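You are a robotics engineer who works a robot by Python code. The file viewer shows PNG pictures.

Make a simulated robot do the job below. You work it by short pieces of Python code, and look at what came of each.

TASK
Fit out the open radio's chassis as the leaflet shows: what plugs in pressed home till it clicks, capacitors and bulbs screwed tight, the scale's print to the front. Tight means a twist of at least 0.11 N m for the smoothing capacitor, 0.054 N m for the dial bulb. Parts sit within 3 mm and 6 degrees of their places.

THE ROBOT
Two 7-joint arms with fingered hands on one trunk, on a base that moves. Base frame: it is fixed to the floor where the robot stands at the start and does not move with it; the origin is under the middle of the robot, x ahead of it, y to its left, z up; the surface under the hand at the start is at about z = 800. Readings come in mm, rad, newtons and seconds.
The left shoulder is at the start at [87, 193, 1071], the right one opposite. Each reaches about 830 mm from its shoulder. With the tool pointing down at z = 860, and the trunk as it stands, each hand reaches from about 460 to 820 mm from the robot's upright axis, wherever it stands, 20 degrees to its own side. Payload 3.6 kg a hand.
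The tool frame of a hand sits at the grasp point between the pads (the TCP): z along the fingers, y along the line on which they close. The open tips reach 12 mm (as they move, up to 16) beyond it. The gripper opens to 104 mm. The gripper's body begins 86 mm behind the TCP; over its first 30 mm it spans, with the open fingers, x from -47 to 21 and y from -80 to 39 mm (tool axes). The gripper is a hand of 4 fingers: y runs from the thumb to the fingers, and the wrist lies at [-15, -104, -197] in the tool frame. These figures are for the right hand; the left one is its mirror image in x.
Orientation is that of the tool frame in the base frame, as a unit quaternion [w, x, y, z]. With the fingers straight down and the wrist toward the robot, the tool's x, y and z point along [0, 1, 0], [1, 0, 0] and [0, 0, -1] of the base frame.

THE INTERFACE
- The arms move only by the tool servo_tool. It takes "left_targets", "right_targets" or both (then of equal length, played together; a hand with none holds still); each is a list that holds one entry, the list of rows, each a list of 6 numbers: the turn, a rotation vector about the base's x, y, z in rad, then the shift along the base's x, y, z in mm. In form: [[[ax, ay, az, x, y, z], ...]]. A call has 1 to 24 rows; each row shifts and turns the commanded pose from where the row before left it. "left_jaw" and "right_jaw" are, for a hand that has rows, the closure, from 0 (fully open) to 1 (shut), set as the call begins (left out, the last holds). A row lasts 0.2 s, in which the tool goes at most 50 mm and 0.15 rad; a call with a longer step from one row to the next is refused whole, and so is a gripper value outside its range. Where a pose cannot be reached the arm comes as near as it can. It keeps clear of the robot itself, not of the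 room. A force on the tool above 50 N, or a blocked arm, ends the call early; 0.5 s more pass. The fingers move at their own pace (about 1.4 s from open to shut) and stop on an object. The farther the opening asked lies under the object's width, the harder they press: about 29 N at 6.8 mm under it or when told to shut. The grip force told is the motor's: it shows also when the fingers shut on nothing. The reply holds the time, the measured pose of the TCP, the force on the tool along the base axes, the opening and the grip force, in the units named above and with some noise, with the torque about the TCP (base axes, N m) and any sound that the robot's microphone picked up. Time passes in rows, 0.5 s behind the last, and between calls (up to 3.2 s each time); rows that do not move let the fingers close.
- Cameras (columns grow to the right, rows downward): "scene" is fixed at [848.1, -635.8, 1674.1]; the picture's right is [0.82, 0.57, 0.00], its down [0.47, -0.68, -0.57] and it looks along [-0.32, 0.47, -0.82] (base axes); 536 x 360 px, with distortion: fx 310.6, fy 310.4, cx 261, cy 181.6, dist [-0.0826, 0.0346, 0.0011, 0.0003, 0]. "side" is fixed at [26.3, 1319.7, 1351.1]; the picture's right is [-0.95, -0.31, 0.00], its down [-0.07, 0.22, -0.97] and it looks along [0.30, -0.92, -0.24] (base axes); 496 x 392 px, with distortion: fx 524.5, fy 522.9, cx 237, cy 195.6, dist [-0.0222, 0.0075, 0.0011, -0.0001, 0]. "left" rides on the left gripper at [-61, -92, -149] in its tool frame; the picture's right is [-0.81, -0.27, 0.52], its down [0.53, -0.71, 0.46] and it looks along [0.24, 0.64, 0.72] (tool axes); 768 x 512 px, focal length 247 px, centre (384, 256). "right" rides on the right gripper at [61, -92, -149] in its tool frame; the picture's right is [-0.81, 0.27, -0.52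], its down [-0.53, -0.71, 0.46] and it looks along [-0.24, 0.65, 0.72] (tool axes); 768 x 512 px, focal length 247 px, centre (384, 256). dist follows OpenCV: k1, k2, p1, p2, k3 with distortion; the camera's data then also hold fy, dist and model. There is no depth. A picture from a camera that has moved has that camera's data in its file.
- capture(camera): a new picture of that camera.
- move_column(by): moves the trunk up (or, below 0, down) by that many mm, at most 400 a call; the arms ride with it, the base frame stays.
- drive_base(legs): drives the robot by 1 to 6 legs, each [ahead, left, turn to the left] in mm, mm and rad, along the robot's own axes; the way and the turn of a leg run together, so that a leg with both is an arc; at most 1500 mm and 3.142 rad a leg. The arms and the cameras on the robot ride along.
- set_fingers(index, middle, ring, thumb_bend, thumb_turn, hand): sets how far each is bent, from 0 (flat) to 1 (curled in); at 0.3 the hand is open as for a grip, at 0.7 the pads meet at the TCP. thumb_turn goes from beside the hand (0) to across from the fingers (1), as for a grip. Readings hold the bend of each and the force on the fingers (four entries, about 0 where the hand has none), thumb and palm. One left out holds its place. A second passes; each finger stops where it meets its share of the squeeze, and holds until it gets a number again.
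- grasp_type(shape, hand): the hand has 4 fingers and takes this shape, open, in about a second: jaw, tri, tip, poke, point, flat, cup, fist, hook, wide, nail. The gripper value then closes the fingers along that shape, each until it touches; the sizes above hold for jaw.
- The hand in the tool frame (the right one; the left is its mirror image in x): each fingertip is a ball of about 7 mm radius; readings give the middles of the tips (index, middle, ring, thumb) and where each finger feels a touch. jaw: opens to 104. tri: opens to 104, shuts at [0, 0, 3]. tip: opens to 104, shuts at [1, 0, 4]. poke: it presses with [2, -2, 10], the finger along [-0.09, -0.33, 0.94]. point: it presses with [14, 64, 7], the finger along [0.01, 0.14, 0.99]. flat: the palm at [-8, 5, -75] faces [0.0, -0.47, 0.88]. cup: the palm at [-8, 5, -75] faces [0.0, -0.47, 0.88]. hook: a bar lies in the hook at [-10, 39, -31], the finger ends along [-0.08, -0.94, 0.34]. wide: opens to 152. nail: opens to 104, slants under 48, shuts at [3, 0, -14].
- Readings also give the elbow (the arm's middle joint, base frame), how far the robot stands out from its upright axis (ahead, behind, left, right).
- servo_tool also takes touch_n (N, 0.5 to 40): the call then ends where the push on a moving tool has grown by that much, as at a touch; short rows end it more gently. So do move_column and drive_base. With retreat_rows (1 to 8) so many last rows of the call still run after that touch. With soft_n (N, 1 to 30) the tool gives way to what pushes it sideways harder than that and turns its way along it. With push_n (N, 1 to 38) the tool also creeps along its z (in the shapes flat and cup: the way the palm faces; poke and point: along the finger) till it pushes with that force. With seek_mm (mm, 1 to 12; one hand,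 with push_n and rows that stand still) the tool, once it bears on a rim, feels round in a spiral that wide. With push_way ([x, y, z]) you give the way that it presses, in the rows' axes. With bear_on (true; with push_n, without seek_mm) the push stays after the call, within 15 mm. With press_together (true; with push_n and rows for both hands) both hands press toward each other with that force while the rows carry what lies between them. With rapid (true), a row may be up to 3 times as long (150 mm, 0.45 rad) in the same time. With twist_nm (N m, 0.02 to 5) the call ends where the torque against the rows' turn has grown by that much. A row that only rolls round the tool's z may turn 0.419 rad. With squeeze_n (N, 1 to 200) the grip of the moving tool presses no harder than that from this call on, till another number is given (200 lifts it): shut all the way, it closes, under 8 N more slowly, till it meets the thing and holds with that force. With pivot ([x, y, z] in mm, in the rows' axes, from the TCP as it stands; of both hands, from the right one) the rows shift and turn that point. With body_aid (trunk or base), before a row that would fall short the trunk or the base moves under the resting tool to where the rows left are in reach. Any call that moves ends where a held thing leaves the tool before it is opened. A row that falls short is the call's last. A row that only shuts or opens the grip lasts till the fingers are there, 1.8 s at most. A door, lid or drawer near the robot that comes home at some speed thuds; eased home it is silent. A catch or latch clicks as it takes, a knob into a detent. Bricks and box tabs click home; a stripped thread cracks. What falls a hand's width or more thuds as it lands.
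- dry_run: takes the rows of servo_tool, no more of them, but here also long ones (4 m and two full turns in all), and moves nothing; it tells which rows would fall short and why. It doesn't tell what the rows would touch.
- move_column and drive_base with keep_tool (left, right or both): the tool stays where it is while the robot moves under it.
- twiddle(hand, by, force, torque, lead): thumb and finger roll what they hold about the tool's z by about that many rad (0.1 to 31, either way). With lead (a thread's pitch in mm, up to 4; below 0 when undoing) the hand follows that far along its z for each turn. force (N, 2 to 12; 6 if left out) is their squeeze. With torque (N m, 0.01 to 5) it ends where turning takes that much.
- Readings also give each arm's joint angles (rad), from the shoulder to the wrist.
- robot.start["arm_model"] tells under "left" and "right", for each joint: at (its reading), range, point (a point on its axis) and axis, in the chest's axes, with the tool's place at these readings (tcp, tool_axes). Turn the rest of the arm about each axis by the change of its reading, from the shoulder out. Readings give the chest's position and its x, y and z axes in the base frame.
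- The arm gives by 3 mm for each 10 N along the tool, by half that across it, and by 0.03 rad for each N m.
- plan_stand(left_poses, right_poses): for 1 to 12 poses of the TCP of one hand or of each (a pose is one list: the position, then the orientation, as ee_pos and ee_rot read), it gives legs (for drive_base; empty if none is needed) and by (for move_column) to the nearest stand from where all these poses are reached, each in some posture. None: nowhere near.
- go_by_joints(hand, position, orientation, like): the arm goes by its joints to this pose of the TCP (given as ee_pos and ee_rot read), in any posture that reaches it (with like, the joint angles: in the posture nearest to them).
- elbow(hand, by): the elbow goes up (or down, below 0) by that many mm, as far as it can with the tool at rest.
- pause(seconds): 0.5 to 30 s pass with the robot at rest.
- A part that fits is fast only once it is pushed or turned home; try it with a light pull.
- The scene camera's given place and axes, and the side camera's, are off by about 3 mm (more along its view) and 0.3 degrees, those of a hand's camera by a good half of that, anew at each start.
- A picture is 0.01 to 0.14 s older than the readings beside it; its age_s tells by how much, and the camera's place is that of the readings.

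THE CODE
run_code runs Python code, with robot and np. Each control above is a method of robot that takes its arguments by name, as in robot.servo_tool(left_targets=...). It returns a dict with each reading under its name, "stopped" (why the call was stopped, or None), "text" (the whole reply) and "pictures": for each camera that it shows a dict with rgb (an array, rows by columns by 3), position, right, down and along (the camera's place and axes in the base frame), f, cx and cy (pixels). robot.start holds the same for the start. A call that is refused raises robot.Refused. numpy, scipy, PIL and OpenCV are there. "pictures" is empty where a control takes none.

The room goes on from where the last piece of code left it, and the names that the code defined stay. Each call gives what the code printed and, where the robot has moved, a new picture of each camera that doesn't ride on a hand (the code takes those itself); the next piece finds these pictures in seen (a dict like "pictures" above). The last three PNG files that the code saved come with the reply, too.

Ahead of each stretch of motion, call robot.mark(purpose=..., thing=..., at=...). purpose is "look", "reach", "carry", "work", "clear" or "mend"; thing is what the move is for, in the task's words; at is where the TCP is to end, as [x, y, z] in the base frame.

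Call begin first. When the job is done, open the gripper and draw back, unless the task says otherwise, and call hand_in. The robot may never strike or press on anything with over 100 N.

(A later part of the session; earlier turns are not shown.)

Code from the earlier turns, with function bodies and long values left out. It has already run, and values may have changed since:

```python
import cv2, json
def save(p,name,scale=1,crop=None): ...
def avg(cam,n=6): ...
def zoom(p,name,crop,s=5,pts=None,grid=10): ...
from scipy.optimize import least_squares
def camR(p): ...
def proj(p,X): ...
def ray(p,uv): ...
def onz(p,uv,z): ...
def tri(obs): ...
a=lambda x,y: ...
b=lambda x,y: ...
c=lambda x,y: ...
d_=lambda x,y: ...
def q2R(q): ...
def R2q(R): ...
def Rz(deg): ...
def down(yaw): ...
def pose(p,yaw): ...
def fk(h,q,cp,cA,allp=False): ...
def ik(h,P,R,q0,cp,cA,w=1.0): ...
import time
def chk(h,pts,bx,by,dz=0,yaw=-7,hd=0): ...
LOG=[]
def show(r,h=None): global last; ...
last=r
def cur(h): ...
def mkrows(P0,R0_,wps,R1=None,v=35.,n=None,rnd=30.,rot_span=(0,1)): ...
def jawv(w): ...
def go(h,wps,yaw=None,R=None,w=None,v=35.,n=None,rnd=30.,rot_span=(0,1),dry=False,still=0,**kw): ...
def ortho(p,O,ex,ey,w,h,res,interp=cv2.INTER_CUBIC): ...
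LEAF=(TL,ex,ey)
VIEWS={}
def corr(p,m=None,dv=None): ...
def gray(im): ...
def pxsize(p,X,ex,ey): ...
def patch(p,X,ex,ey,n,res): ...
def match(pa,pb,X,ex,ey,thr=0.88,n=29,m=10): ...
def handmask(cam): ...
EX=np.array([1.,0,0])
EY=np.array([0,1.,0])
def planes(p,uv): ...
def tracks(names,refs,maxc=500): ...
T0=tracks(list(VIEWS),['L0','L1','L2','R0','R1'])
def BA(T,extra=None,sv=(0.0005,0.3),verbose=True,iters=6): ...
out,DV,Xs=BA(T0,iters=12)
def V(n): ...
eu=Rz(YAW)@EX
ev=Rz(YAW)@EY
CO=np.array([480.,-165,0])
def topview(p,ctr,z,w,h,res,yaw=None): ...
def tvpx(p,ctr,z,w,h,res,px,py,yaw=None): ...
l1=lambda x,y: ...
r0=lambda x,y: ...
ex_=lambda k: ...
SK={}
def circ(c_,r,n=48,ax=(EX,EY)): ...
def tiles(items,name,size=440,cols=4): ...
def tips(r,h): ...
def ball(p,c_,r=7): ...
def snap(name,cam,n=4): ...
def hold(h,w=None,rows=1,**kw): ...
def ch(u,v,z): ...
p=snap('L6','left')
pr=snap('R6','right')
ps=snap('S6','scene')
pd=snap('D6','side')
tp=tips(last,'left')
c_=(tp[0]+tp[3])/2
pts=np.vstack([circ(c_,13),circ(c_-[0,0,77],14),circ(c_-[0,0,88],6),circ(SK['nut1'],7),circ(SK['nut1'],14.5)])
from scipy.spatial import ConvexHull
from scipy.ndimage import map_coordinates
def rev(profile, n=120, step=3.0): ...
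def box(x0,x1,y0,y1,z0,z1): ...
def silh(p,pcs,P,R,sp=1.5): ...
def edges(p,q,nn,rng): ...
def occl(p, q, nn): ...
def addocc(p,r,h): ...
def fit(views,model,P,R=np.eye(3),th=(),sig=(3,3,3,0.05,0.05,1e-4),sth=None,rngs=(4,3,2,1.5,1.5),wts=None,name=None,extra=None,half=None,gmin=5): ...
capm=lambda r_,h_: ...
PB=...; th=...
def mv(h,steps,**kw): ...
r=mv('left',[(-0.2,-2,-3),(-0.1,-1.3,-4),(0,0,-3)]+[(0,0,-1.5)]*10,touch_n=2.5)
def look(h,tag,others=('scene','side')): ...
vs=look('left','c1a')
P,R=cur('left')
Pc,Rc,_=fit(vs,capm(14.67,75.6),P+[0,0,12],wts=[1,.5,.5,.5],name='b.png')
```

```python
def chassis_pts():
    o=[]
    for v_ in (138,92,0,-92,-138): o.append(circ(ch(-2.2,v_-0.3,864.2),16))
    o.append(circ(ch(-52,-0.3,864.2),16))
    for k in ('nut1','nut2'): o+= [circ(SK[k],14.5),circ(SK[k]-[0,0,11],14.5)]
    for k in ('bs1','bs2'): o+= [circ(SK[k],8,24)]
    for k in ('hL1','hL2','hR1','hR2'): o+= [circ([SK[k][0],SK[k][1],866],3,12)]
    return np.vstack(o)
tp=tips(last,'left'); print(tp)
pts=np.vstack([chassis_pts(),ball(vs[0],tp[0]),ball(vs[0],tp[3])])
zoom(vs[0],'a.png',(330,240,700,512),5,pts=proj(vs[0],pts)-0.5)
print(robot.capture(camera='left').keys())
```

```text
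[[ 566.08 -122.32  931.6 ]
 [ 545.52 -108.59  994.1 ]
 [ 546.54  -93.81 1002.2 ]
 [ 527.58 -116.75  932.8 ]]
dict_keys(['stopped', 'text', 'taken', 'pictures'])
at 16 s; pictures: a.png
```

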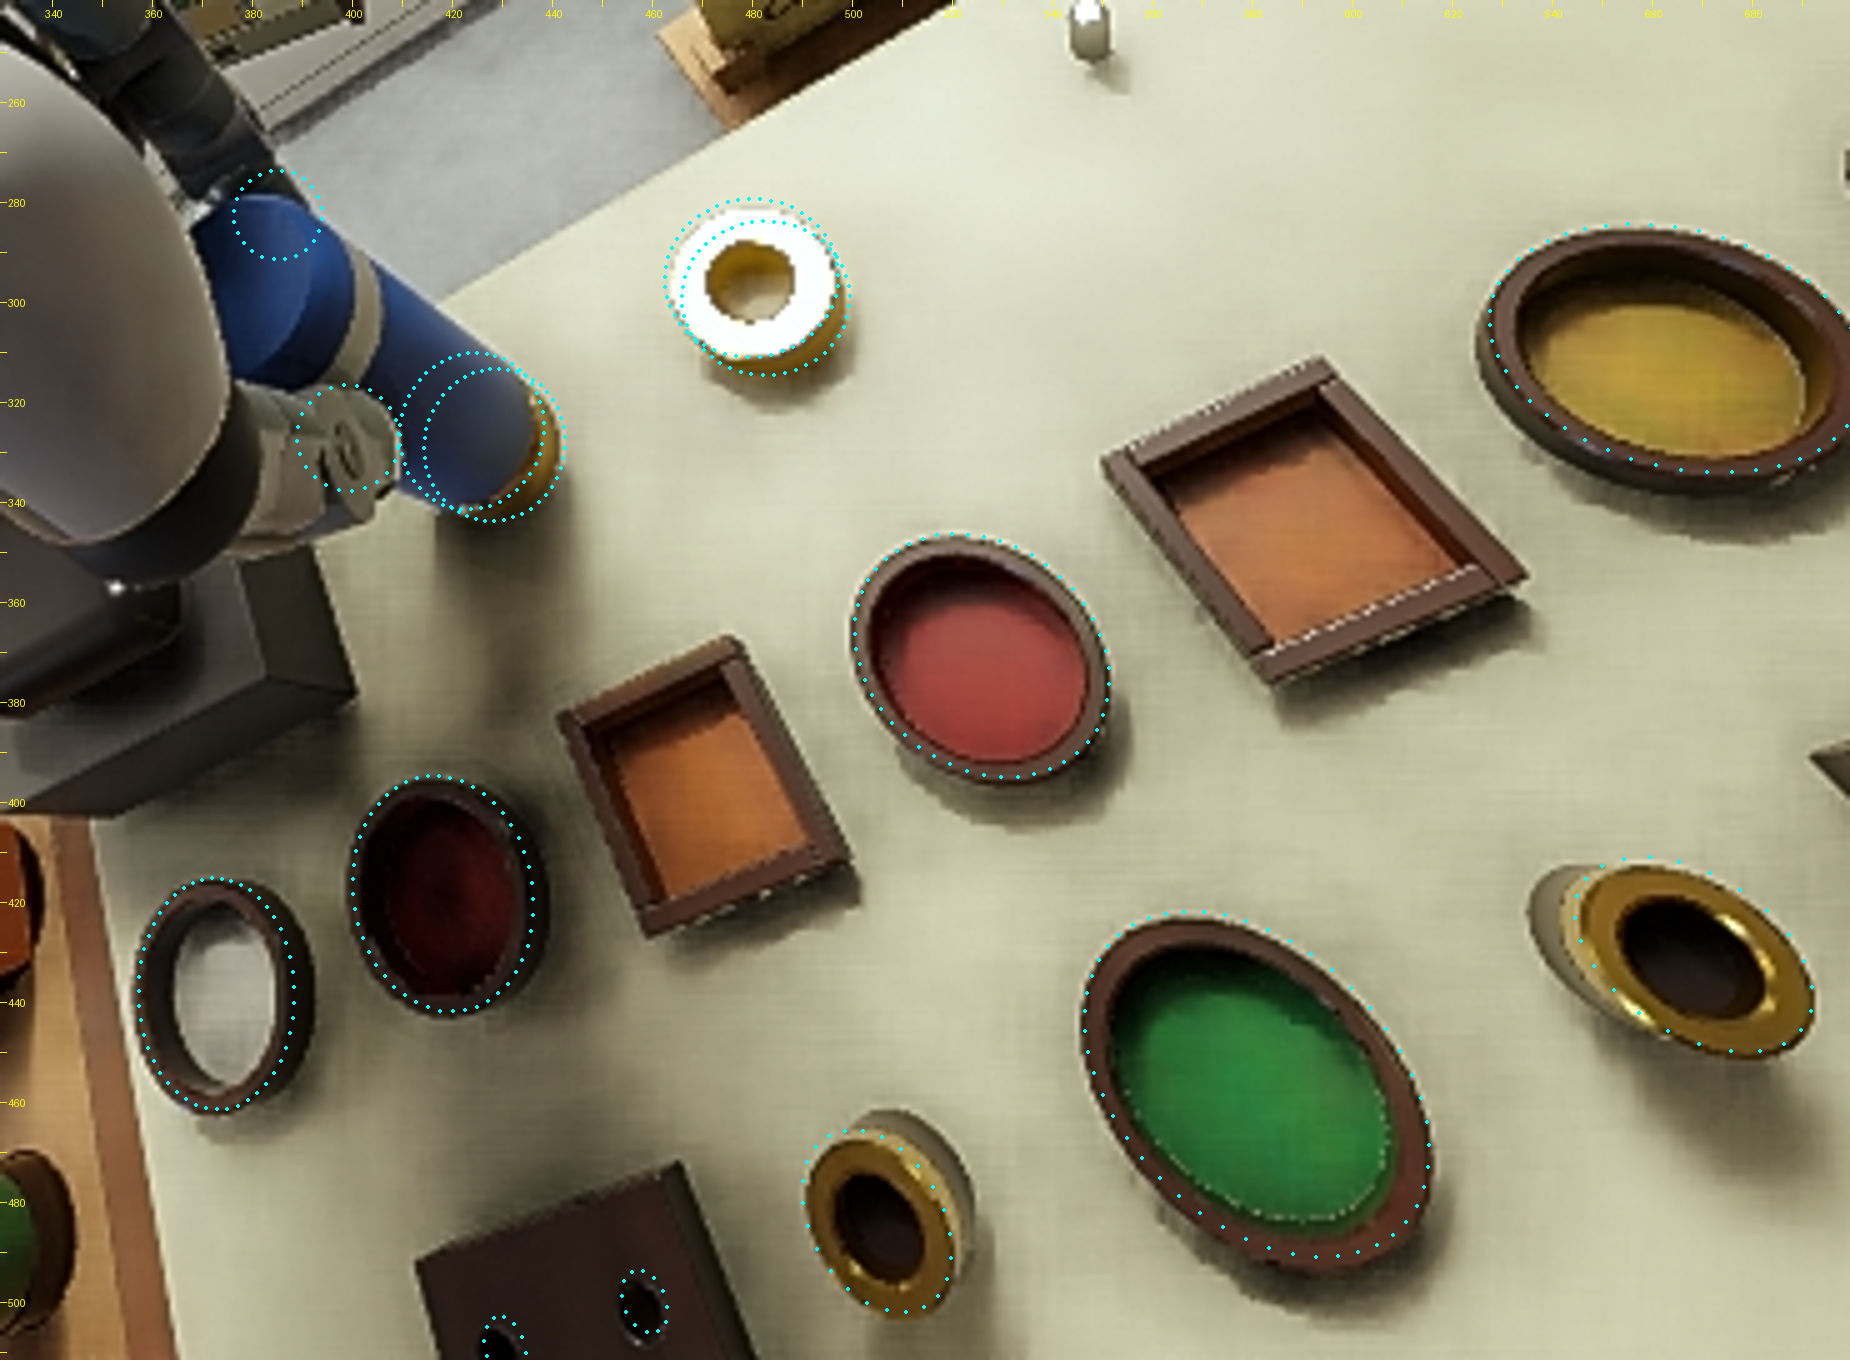

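```python
robot.mark(purpose='work',thing='smoothing capacitor',at=[548,-117,930])
r=mv('left',[(0.3,0.6,0),(0.2,0.6,0),(0,0,0)],push_n=2); print(r['left_fingertips'])
r=robot.twiddle(hand='left',by=6.28,force=6,torque=0.08,lead=2); show(r,'left'); print(r['left_fingertips'])
vs=look('left','c1b'); P,R=cur('left')
Pc,Rc,_=fit(vs,capm(14.67,75.6),[547.8,-117,946],wts=[1,.5,.5,.5],name='b.png'); print('bottom',Pc+Rc@[0,0,-75.6])
```

```text
left pos [548.0, -116.9, 935.8] yaw -7.1 z [0.0, 0.0, -1.0] F [0.1, -2.4, 1.9] M [-0.02, -0.03, -0.01] w 24.7 g 6.1 ff [5.9, 0.0, 0.0, 0.0, 6.5, 0.0]
t 16.6 stopped: None | left joints allow a turn about the tool's z of: [1.745, -1.745]
[[-1.4, 19.0, 3.9], [9.7, -3.1, -58.6], [24.5, -3.9, -66.7], [0.4, -21.1, 2.7]]
left pos [548.5, -116.9, 932.4] yaw -7.1 z [-0.001, 0.001, -1.0] F [0.7, 0.3, -0.1] M [-0.03, 0.01, -0.02] w 31.7 g 0.1 ff [0.0, 0.1, 0.0, 0.1, 0.1, 0.1]
t 39.1 stopped: None | fingers rolled: 6.283 / strokes: 11
[[-0.9, 24.1, 4.7], [8.0, -3.2, -51.1], [25.3, -6.2, -58.5], [0.2, -25.1, 2.8]]
P [ 547.86 -116.65  945.33] axis [0.011, -0.001, 1.0] yaw 0.0 th [] sd [0.73 0.31 0.79] [0.24 0.41 0.01] []
bottom [ 547.   -116.6   869.73]
at 39 s; pictures: scene, side, b.png
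```

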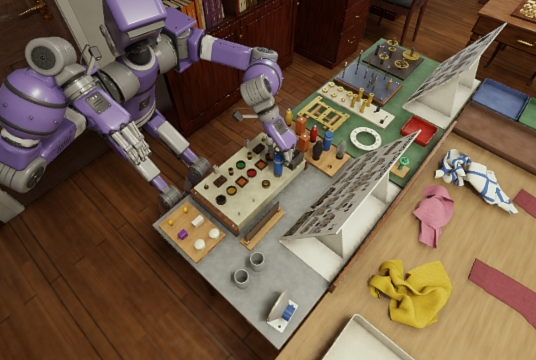

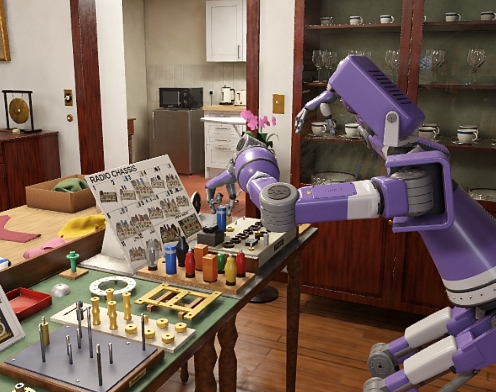

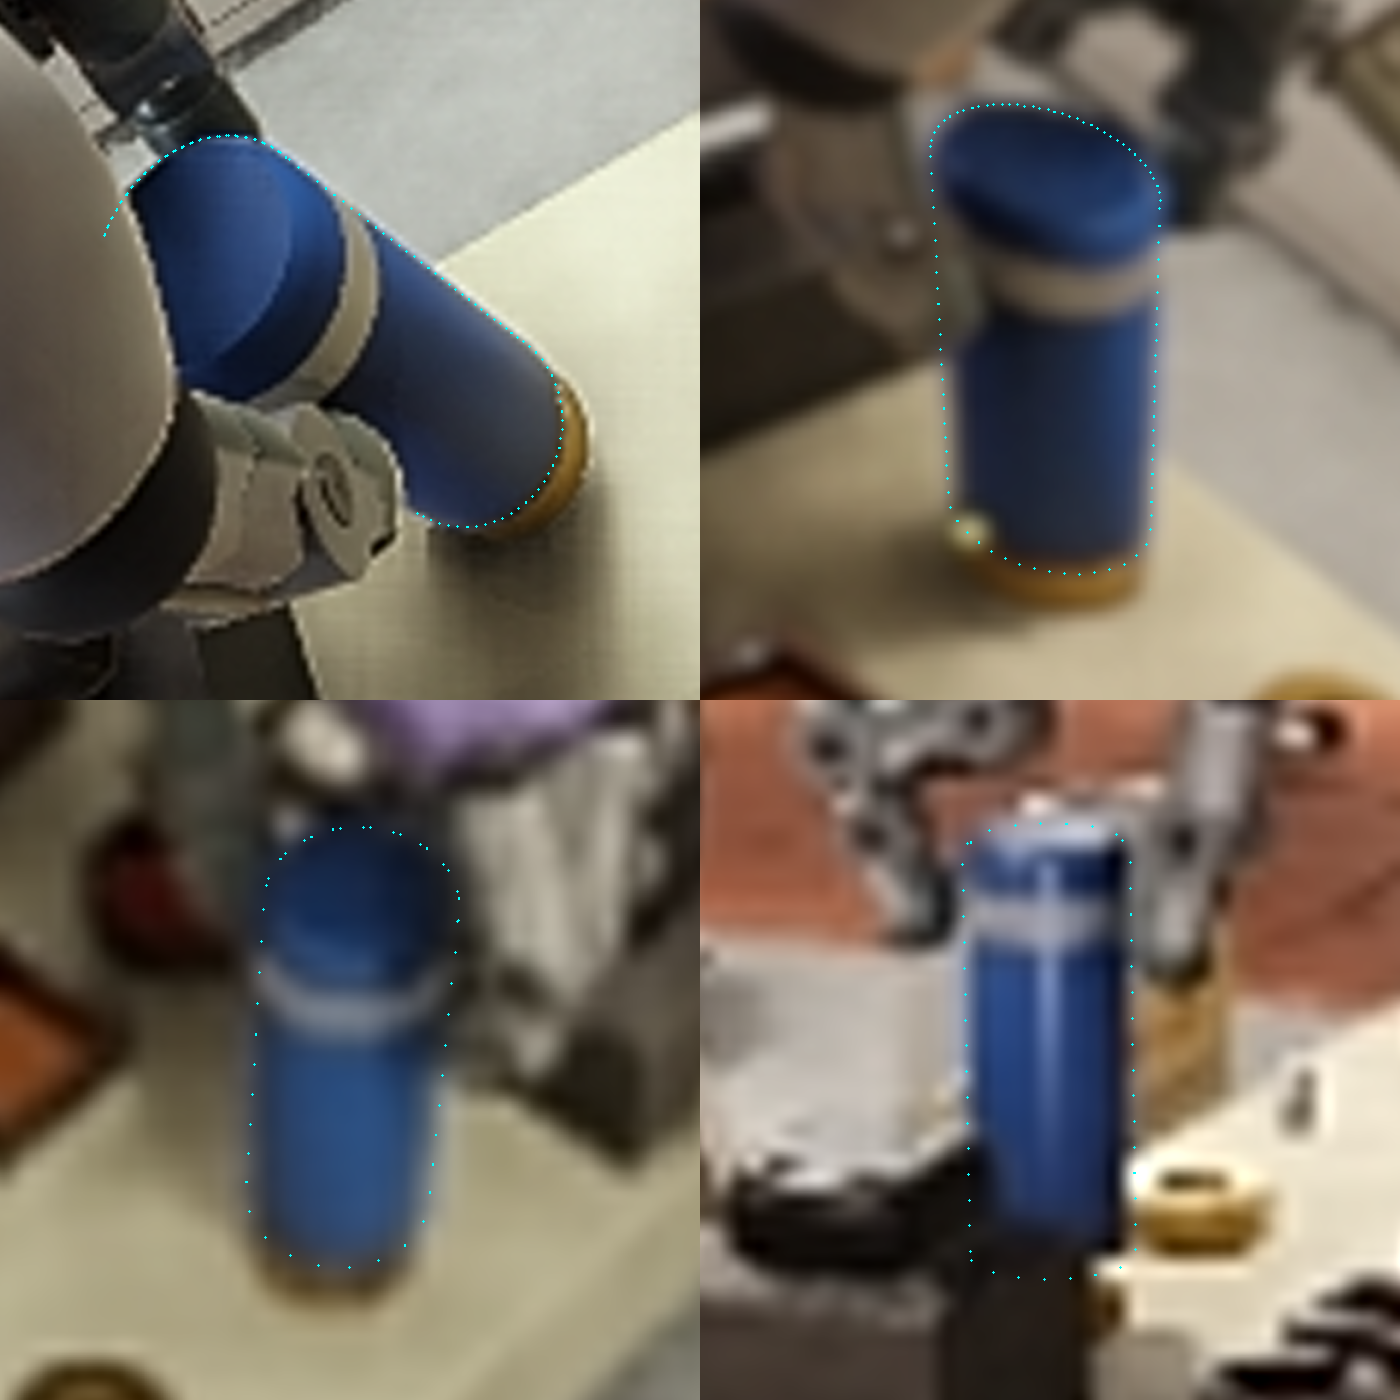

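```python
r=robot.twiddle(hand='left',by=9,force=8,torque=0.16,lead=3); show(r,'left'); print(r['left_fingertips']); print(r['text'])
vs=look('left','c1c'); P,R=cur('left')
Pc,Rc,_=fit(vs,capm(14.67,75.6),[547.8,-117,943.5],wts=[1,.5,.5,.5],name='b.png'); print('bottom',Pc+Rc@[0,0,-75.6])
```

```text
left pos [548.2, -117.7, 930.8] yaw -6.7 z [-0.0, -0.006, -1.0] F [0.4, 0.6, -1.1] M [-0.02, -0.03, -0.01] w 45.3 g 0.1 ff [0.0, 0.0, 0.0, 0.1, 0.0, 0.0]
t 83.8 stopped: the twist at the wrist rose to the torque asked for | fingers rolled: 8.919 / strokes: 16 / stopped: the twist at the wrist rose to the torque asked for
[[-0.5, 30.3, 3.5], [8.3, -3.0, -47.6], [24.9, -7.6, -55.2], [0.1, -30.4, 3.2]]
clock: 83.8
left_ee_pos: [548.2, -117.7, 930.8]
left_ee_rot: [0.002, 0.747, 0.664, -0.002]
left_ft_force: [0.4, 0.6, -1.1]
left_moment: [-0.02, -0.03, -0.01]
left_width: 45.3
left_grasp_force: 0.1
left_shape: tip
left_bend: [0.52, 0.93, 0.95, 0.52, 1.0]
left_finger forces: [0.0, 0.0, 0.0, 0.1, 0.0, 0.0]
left_fingertips: [[-0.5, 30.3, 3.5], [8.3, -3.0, -47.6], [24.9, -7.6, -55.2], [0.1, -30.4, 3.2]]
left_joint angles: [1.983, 0.412, -1.122, 1.611, 0.871, -1.564, 0.913]
left_elbow: [305.5, 145.4, 1026.8]
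right_ee_pos: [323.1, -423.7, 1149.7]
right_ee_rot: [0.0, 0.707, 0.707, -0.001]
right_ft_force: [-0.3, -0.2, -0.1]
right_moment: [0.0, 0.0, -0.01]
right_width: 103.4
right_grasp_force: 0.0
right_shape: jaw
right_bend: [0.3, 0.3, 0.3, 0.3, 0.97]
right_finger forces: [0.0, 0.1, 0.0, 0.0, 0.0, 0.0]
right_fingertips: [[6.2, 58.1, 3.3], [-11.0, 59.2, 3.8], [-28.2, 58.2, 0.5], [0.9, -59.1, 2.2]]
right_joint angles: [2.485, 1.152, -0.834, 2.059, -1.485, 2.014, -2.264]
right_elbow: [145.5, -618.8, 1131.6]
trunk travel left (down, up): [-298.0, 238.0]
robot x, y, heading: [-73.0, -150.5, -0.001]
stands out: [674.0, 284.0, 367.0, 544.0]
chest position: [-5.2, -151.1, 1080.0]
chest axes: [[0.8258, 0.0, -0.5639], [0.0, 1.0, 0.0], [0.5639, 0.0, 0.8258]]
fingers rolled: 8.919
strokes: 16
stopped: the twist at the wrist rose to the torque asked for
P [ 547.64 -118.41  943.33] axis [0.004, -0.001, 1.0] yaw 0.0 th [] sd [0.69 0.3  0.75] [0.24 0.39 0.01] []
bottom [ 547.34 -118.31  867.73]
at 84 s; pictures: scene, side, b.png
```

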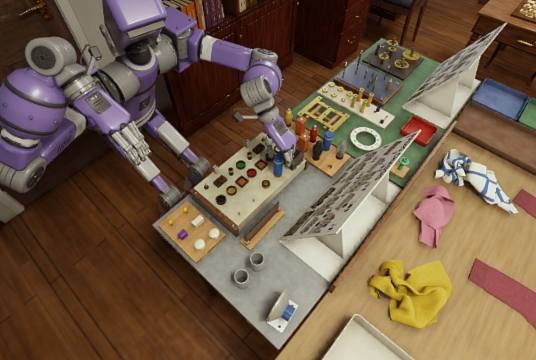

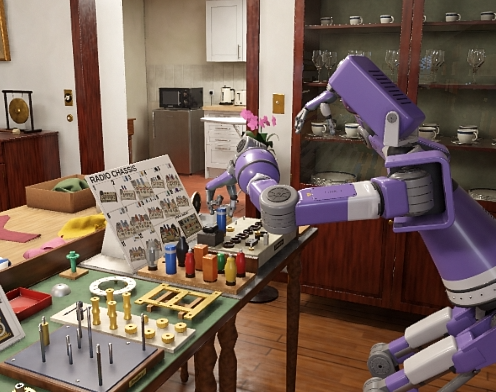

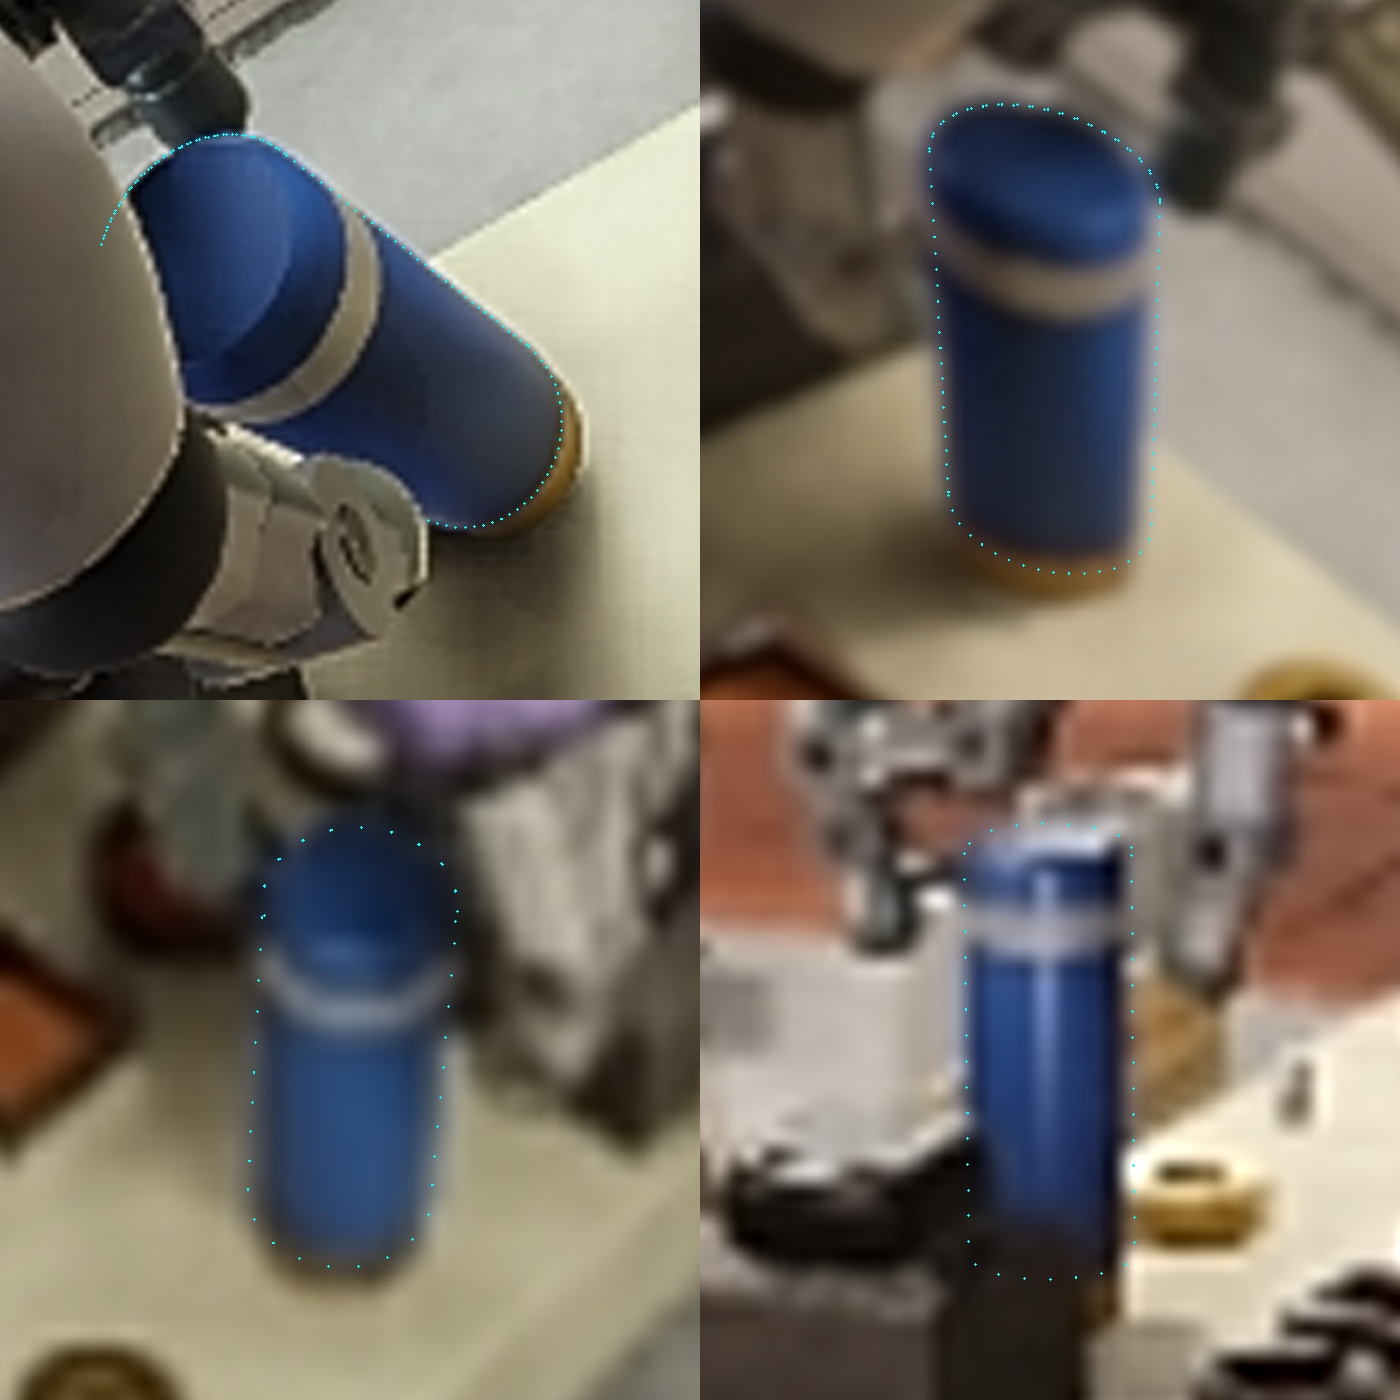

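```python
def planeof(X):
    nrm=np.cross(LEAF[1],LEAF[2])
    if abs((X-LEAF[0])@nrm)<8 and -5<(X-LEAF[0])@LEAF[1]<425 and -5<(X-LEAF[0])@LEAF[2]<300: return LEAF[1],LEAF[2]
    return EX,EY
def buildmap(T,Xs):
    global MAP,REF
    REF={}; MAP=[]
    for (X0,o),X in zip(T,Xs):
        for n in o:
            if n not in REF: REF[n]=V(n); REF[n]['g']=gray(REF[n]['rgb'])
        good={n:uv for n,uv in o.items() if np.linalg.norm(proj(REF[n],X)[0]-uv)<0.35}
        if len(good)>=3 and np.linalg.norm(X-X0)<25 and X[2]>700: MAP.append((X,planeof(X),[n for n in good if n[0] in 'LR']))
    print('map',len(MAP))
def register(p,verbose=True):
    q=dict(p); q['g']=gray(p['rgb']); M=handmask(p['cam']); obs=[]
    for X,(ex,ey),ns in MAP:
        if not ns or (X-q['position'])@q['along']<40: continue
        uv=proj(q,X)[0]
        if not(5<uv[0]<763 and 5<uv[1]<507) or M[int(uv[1]),int(uv[0])]==0: continue
        dq=(X-q['position'])/np.linalg.norm(X-q['position'])
        n=max(ns,key=lambda n:dq@(X-REF[n]['position'])/np.linalg.norm(X-REF[n]['position'])+(0.05 if n[0]=='L' else 0))
        mm=match(REF[n],q,X,ex,ey,thr=0.85)
        if mm: obs.append((X,mm[0]))
    Xo=np.array([o[0] for o in obs]);U=np.array([o[1] for o in obs])
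    def mk(x):
        z=dict(p); z['position']=p['position']+x[3:]; z['right'],z['down'],z['along']=camR(p)@cv2.Rodrigues(x[:3])[0].T; return z
    def f(x):
        e=(proj(mk(x),Xo)-U).ravel(); return np.concatenate([np.sign(e)*np.sqrt(np.log1p((e/0.3)**2))*0.6,x/np.array([0.006]*3+[1.5]*3)])
    x=least_squares(lambda x:np.concatenate([(proj(mk(x),Xo)-U).ravel(),x/np.array([0.006]*3+[1.5]*3)]),np.zeros(6),loss='soft_l1',f_scale=0.3).x
    r=least_squares(f,x); x=r.x; z=mk(x); sd=np.sqrt(np.diag(np.linalg.inv(r.jac.T@r.jac)))
    h=p['cam']; P=np.array(p['read'][h+'_ee_pos']); Pt=z['position']+cv2.Rodrigues(x[:3])[0]@(P-p['position']); z['tcp']=Pt; z['dR']=cv2.Rodrigues(x[:3])[0]
    if verbose: print('reg',h,len(obs),'med %.2f'%np.median(np.linalg.norm(proj(z,Xo)-U,axis=1)),'rot',np.degrees(x[:3]),'t',x[3:],'sd',sd[3:],'TCP true',Pt,'d',Pt-P)
    return z
buildmap(T0,Xs)
for n in ['L3','L6','c1ah','c1bh','c1ch','c1co']: t=time.time(); z=register(corr(VIEWS[n])); 
print(time.time()-t)
```

```text
map 968
reg left 370 med 0.09 rot [-0.08 -0.07 -0.02] t [0.62 1.25 0.71] sd [0.09 0.17 0.2 ] TCP true [664.73  41.12 877.73] d [0.83 1.02 0.73]
reg left 547 med 0.11 rot [ 0.07 -0.   -0.1 ] t [ 0.6   0.46 -0.61] sd [0.15 0.22 0.26] TCP true [ 548.69 -113.53  954.56] d [ 0.69  0.47 -0.54]
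reg left 564 med 0.12 rot [-0.08 -0.06 -0.02] t [ 0.24 -0.11  0.38] sd [0.15 0.24 0.31] TCP true [ 547.82 -118.96  935.92] d [ 0.42 -0.36  0.42]
reg left 574 med 0.11 rot [-0.03 -0.02 -0.08] t [ 0.78 -0.05  0.05] sd [0.15 0.24 0.31] TCP true [ 549.4  -117.16  932.45] d [ 0.9  -0.26  0.05]
reg left 576 med 0.11 rot [-0.01 -0.04 -0.12] t [ 0.35  1.64 -0.5 ] sd [0.14 0.24 0.32] TCP true [ 548.76 -116.29  930.36] d [ 0.56  1.41 -0.44]
reg right 689 med 0.06 rot [-0.03 -0.01 -0.03] t [-0.01  0.01 -0.03] sd [0.51 0.49 0.61] TCP true [ 323.1  -423.81 1149.72] d [-0.   -0.11  0.02]
1.287853717803955
at 84 s; pictures: none, as the robot has not moved
```

```python
def look(h,tag,others=('scene','side'),other=True):
    o='right' if h=='left' else 'left'
    ph=addocc(register(snap(tag+'h',h)),last,h); 
    # occluders in the corrected frame
    r2=dict(last); r2[h+'_ee_pos']=ph['tcp']; addocc(ph,r2,h)
    vs=[ph]
    if other: vs.append(register(snap(tag+'o',o),False))
    return vs+[snap(tag+c_,c_,3) for c_ in others]
robot.mark(purpose='reach',thing='smoothing capacitor',at=[611.6,108.5,876])
r=go('left',[(548.2,-117.7,975),(611.6,108.5,945),(611.6,108.5,897)],yaw=10,w=40,v=32,rnd=30,rot_span=(0.15,0.85)); print(r['left_fingertips'])
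vs=look('left','c2a',others=(),other=False)
Pc,Rc,_=fit([vs[0],V('L2'),V('L0')],capm(14.67,75.6),PB,sig=(3,3,3,1e-3,1e-3,1e-4),name='b.png')
```

```text
left pos [611.7, 110.1, 894.8] yaw 10.0 z [-0.003, 0.005, -1.0] F [-0.1, 0.4, 0.4] M [0.01, 0.02, 0.06] w 39.0 g 0.0 ff [0.1, 0.0, 0.0, 0.0, 0.1, 0.0]
t 86.9 stopped: None | left joints allow a turn about the tool's z of: [1.222, -1.396]
[[0.0, 26.1, 4.0], [9.3, -3.1, -47.1], [24.9, -7.6, -55.2], [-0.2, -28.2, 2.4]]
reg left 251 med 0.14 rot [0.02 0.02 0.01] t [ 0.86  0.14 -0.05] sd [0.19 0.15 0.16] TCP true [612.5  110.32 894.75] d [ 0.8   0.22 -0.05]
P [611.57 108.48 890.11] axis [0.0, -0.0, 1.0] yaw 0.0 th [] sd [0.09 0.14 0.23] [0.05 0.05 0.01] []
at 87 s; pictures: scene, side, b.png
```

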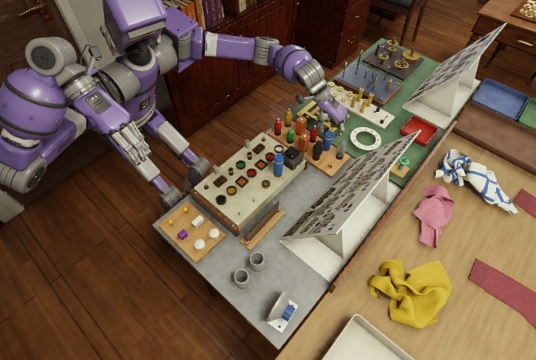

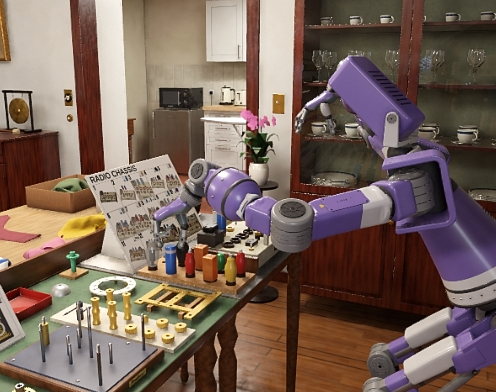

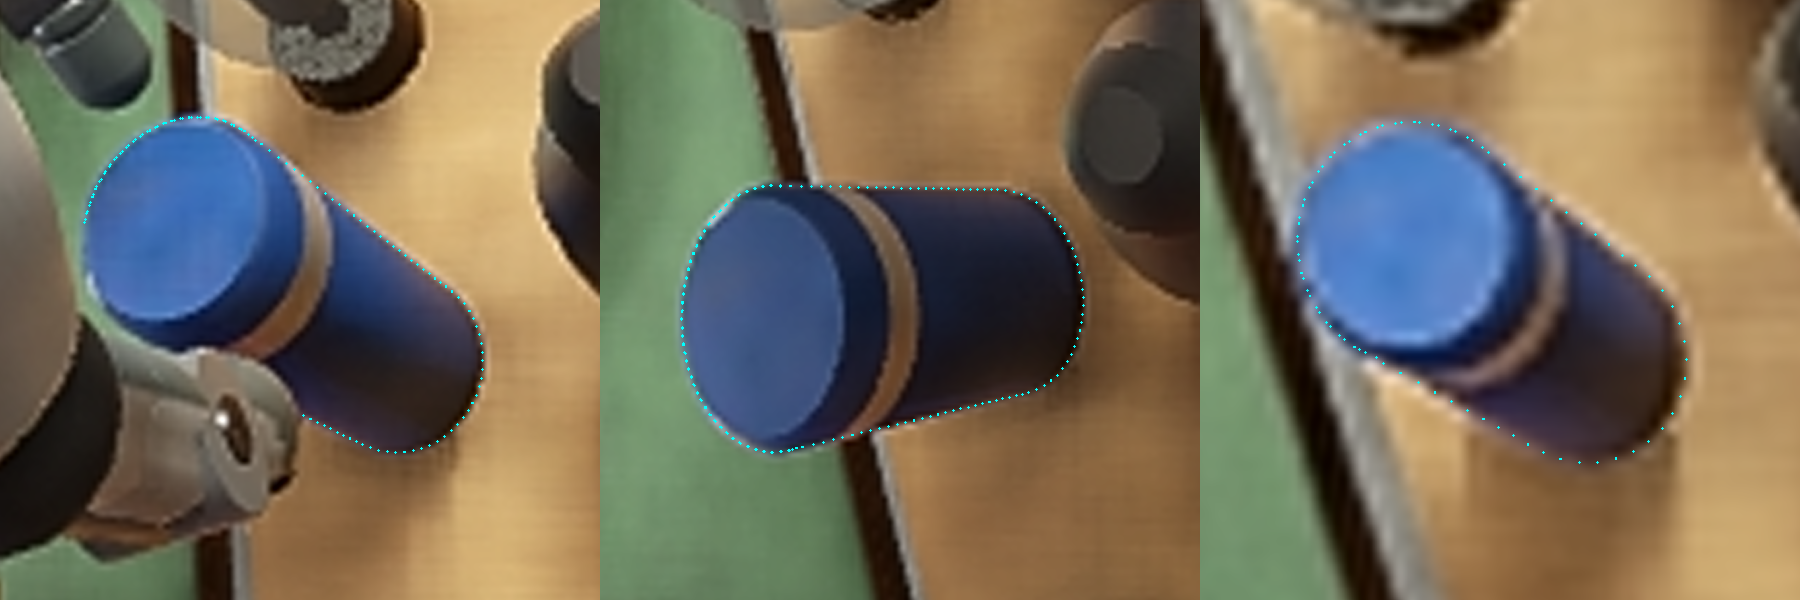

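```python
def ease(d,n):
    t=np.arange(n+1)/n; u=0.55*t+0.45*(3*t*t-2*t**3); return [np.array(d,float)*x for x in np.diff(u)]
def descend(h,d,n=3,**kw):
    # sideways part first, then straight down
    d=np.array(d,float); st=ease((0,0,d[2]),n); st[0]=st[0]+[d[0]*0.7,d[1]*0.7,0]; st[1]=st[1]+[d[0]*0.3,d[1]*0.3,0]
    return mv(h,st,**kw)
r=descend('left',np.array([612.0,108.5,876])-vs[0]['tcp'])
r=hold('left',w=0,squeeze_n=6); print(r['left_fingertips'])
P,R=cur('left')
if r['left_width']>15:
    robot.mark(purpose='carry',thing='smoothing capacitor',at=[541,-174,936])
    r=go('left',[(P[0],P[1],990),(606,-135,990),(543,-173,985),(540.9,-173.5,952)],yaw=-7,v=30,rnd=45,rot_span=(0.2,0.9)); print(r['left_fingertips'])
    vs=look('left','c2b'); 
    Pc,Rc,_=fit(vs,capm(14.67,75.6),vs[0]['tcp']+[0,0,13.5],wts=[1,.5,.5,.5],name='b.png'); print('bottom',Pc+Rc@[0,0,-75.6],'stud',Pc+Rc@[0,0,-84],SK['nut2'])
```

```text
left pos [611.0, 107.9, 878.0] yaw 10.1 z [-0.003, 0.005, -1.0] F [-0.9, 0.3, -0.7] M [0.01, -0.04, -0.01] w 39.0 g 0.1 ff [0.0, 0.0, 0.0, 0.1, 0.0, 0.0]
t 87.8 stopped: None | left joints allow a turn about the tool's z of: [1.222, -1.396]
left pos [611.2, 107.7, 878.3] yaw 10.0 z [-0.003, 0.005, -1.0] F [0.0, 0.0, -0.4] M [-0.01, 0.0, -0.04] w 26.7 g 6.1 ff [5.3, 0.1, 0.1, 0.0, 5.2, 0.0]
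t 89.3 stopped: None | left joints allow a turn about the tool's z of: [1.222, -1.396]
[[-0.3, 20.9, 4.0], [8.3, -3.6, -53.8], [25.0, -7.0, -60.7], [-0.3, -18.9, 3.5]]
left pos [539.5, -172.7, 951.6] yaw -6.6 z [0.007, 0.001, -1.0] F [0.3, -0.7, -1.0] M [0.03, -0.01, 0.01] w 26.8 g 6.0 ff [5.2, 0.0, 0.1, 0.0, 5.3, 0.0]
t 93.6 stopped: None | left joints allow a turn about the tool's z of: [1.745, -1.571]
[[-0.3, 20.9, 4.0], [8.0, -3.1, -57.9], [24.6, -4.8, -65.7], [-0.3, -18.9, 3.5]]
reg left 369 med 0.14 rot [ 0.01 -0.04 -0.04] t [-0.33 -0.01 -0.28] sd [0.28 0.46 0.58] TCP true [ 539.31 -172.76  951.39] d [-0.19 -0.06 -0.21]
P [ 541.91 -171.92  964.03] axis [-0.002, 0.004, 1.0] yaw 0.0 th [] sd [0.75 0.32 0.82] [0.25 0.43 0.01] []
bottom [ 542.08 -172.22  888.43] stud [ 542.09 -172.25  880.03] [ 540.89 -174.43  867.68]
at 94 s; pictures: scene, side, b.png
```

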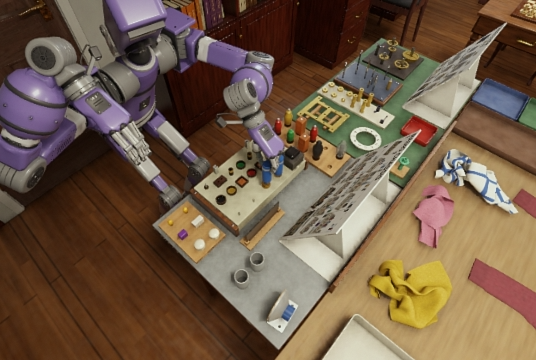

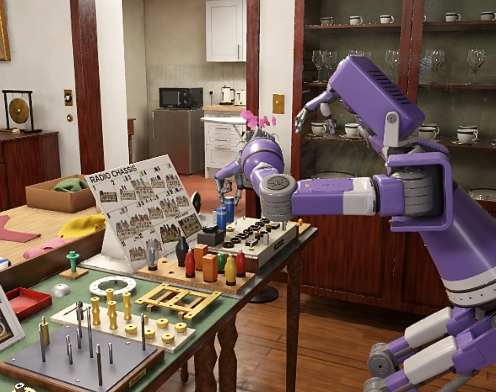

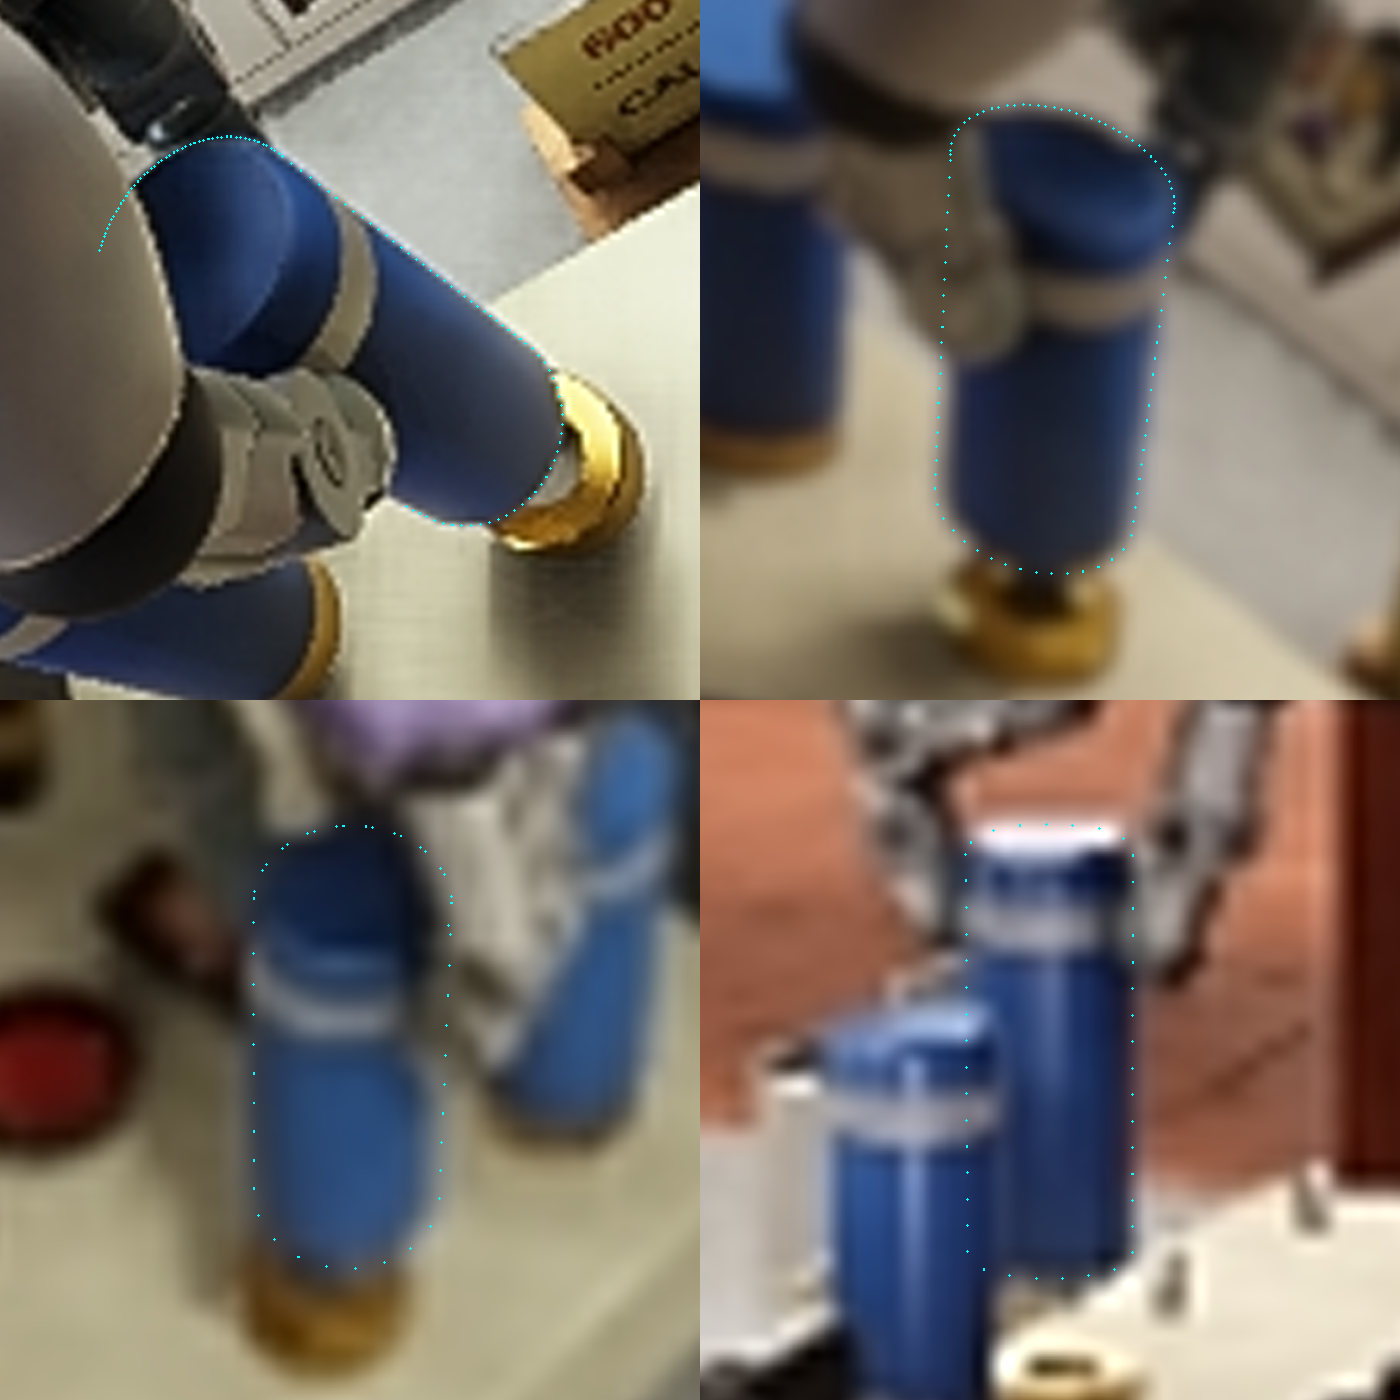

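```python
r=mv('left',[(-0.6,-1.3,-3),(-0.3,-0.6,-4),(0,0,-3)]+[(0,0,-1.5)]*7,touch_n=2.5); print(r['left_fingertips'])
vs=look('left','c2c'); 
Pc,Rc,_=fit(vs,capm(14.67,75.6),vs[0]['tcp']+[1,0,13],wts=[1,.5,.5,.5],name='b.png'); print('bottom',Pc+Rc@[0,0,-75.6],'stud',Pc+Rc@[0,0,-84],SK['nut2'])
```

```text
left pos [539.8, -175.0, 937.8] yaw -6.8 z [0.004, 0.001, -1.0] F [-0.3, 0.1, -1.0] M [0.03, -0.02, 0.04] w 27.2 g 6.1 ff [4.9, 0.1, 0.0, 0.0, 5.7, 0.0]
t 95.6 stopped: stopped in row 8 (left hand): the force on the tool changed by as much as was asked; the commanded pose now lies on the row's line, as far along as the tool got | left joints allow a turn about the tool's z of: [1.745, -1.571] / stopped in row 8 (left hand): the force on the tool changed by as much as was asked; the commanded pose now lies on the row's line, as far along as the tool got
[[-0.4, 19.3, 3.0], [8.0, -3.1, -57.9], [24.6, -4.8, -65.7], [0.1, -19.9, 2.9]]
reg left 397 med 0.17 rot [ 0.01 -0.04 -0.07] t [ 0.3  -0.01  0.32] sd [0.24 0.4  0.59] TCP true [ 540.25 -175.11  938.18] d [ 0.45 -0.11  0.38]
P [ 540.96 -174.85  949.26] axis [-0.001, -0.004, 1.0] yaw -0.0 th [] sd [0.74 0.31 0.81] [0.24 0.43 0.01] []
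bottom [ 541.04 -174.53  873.66] stud [ 541.05 -174.5   865.26] [ 540.89 -174.43  867.68]
at 96 s; pictures: scene, side, b.png
```

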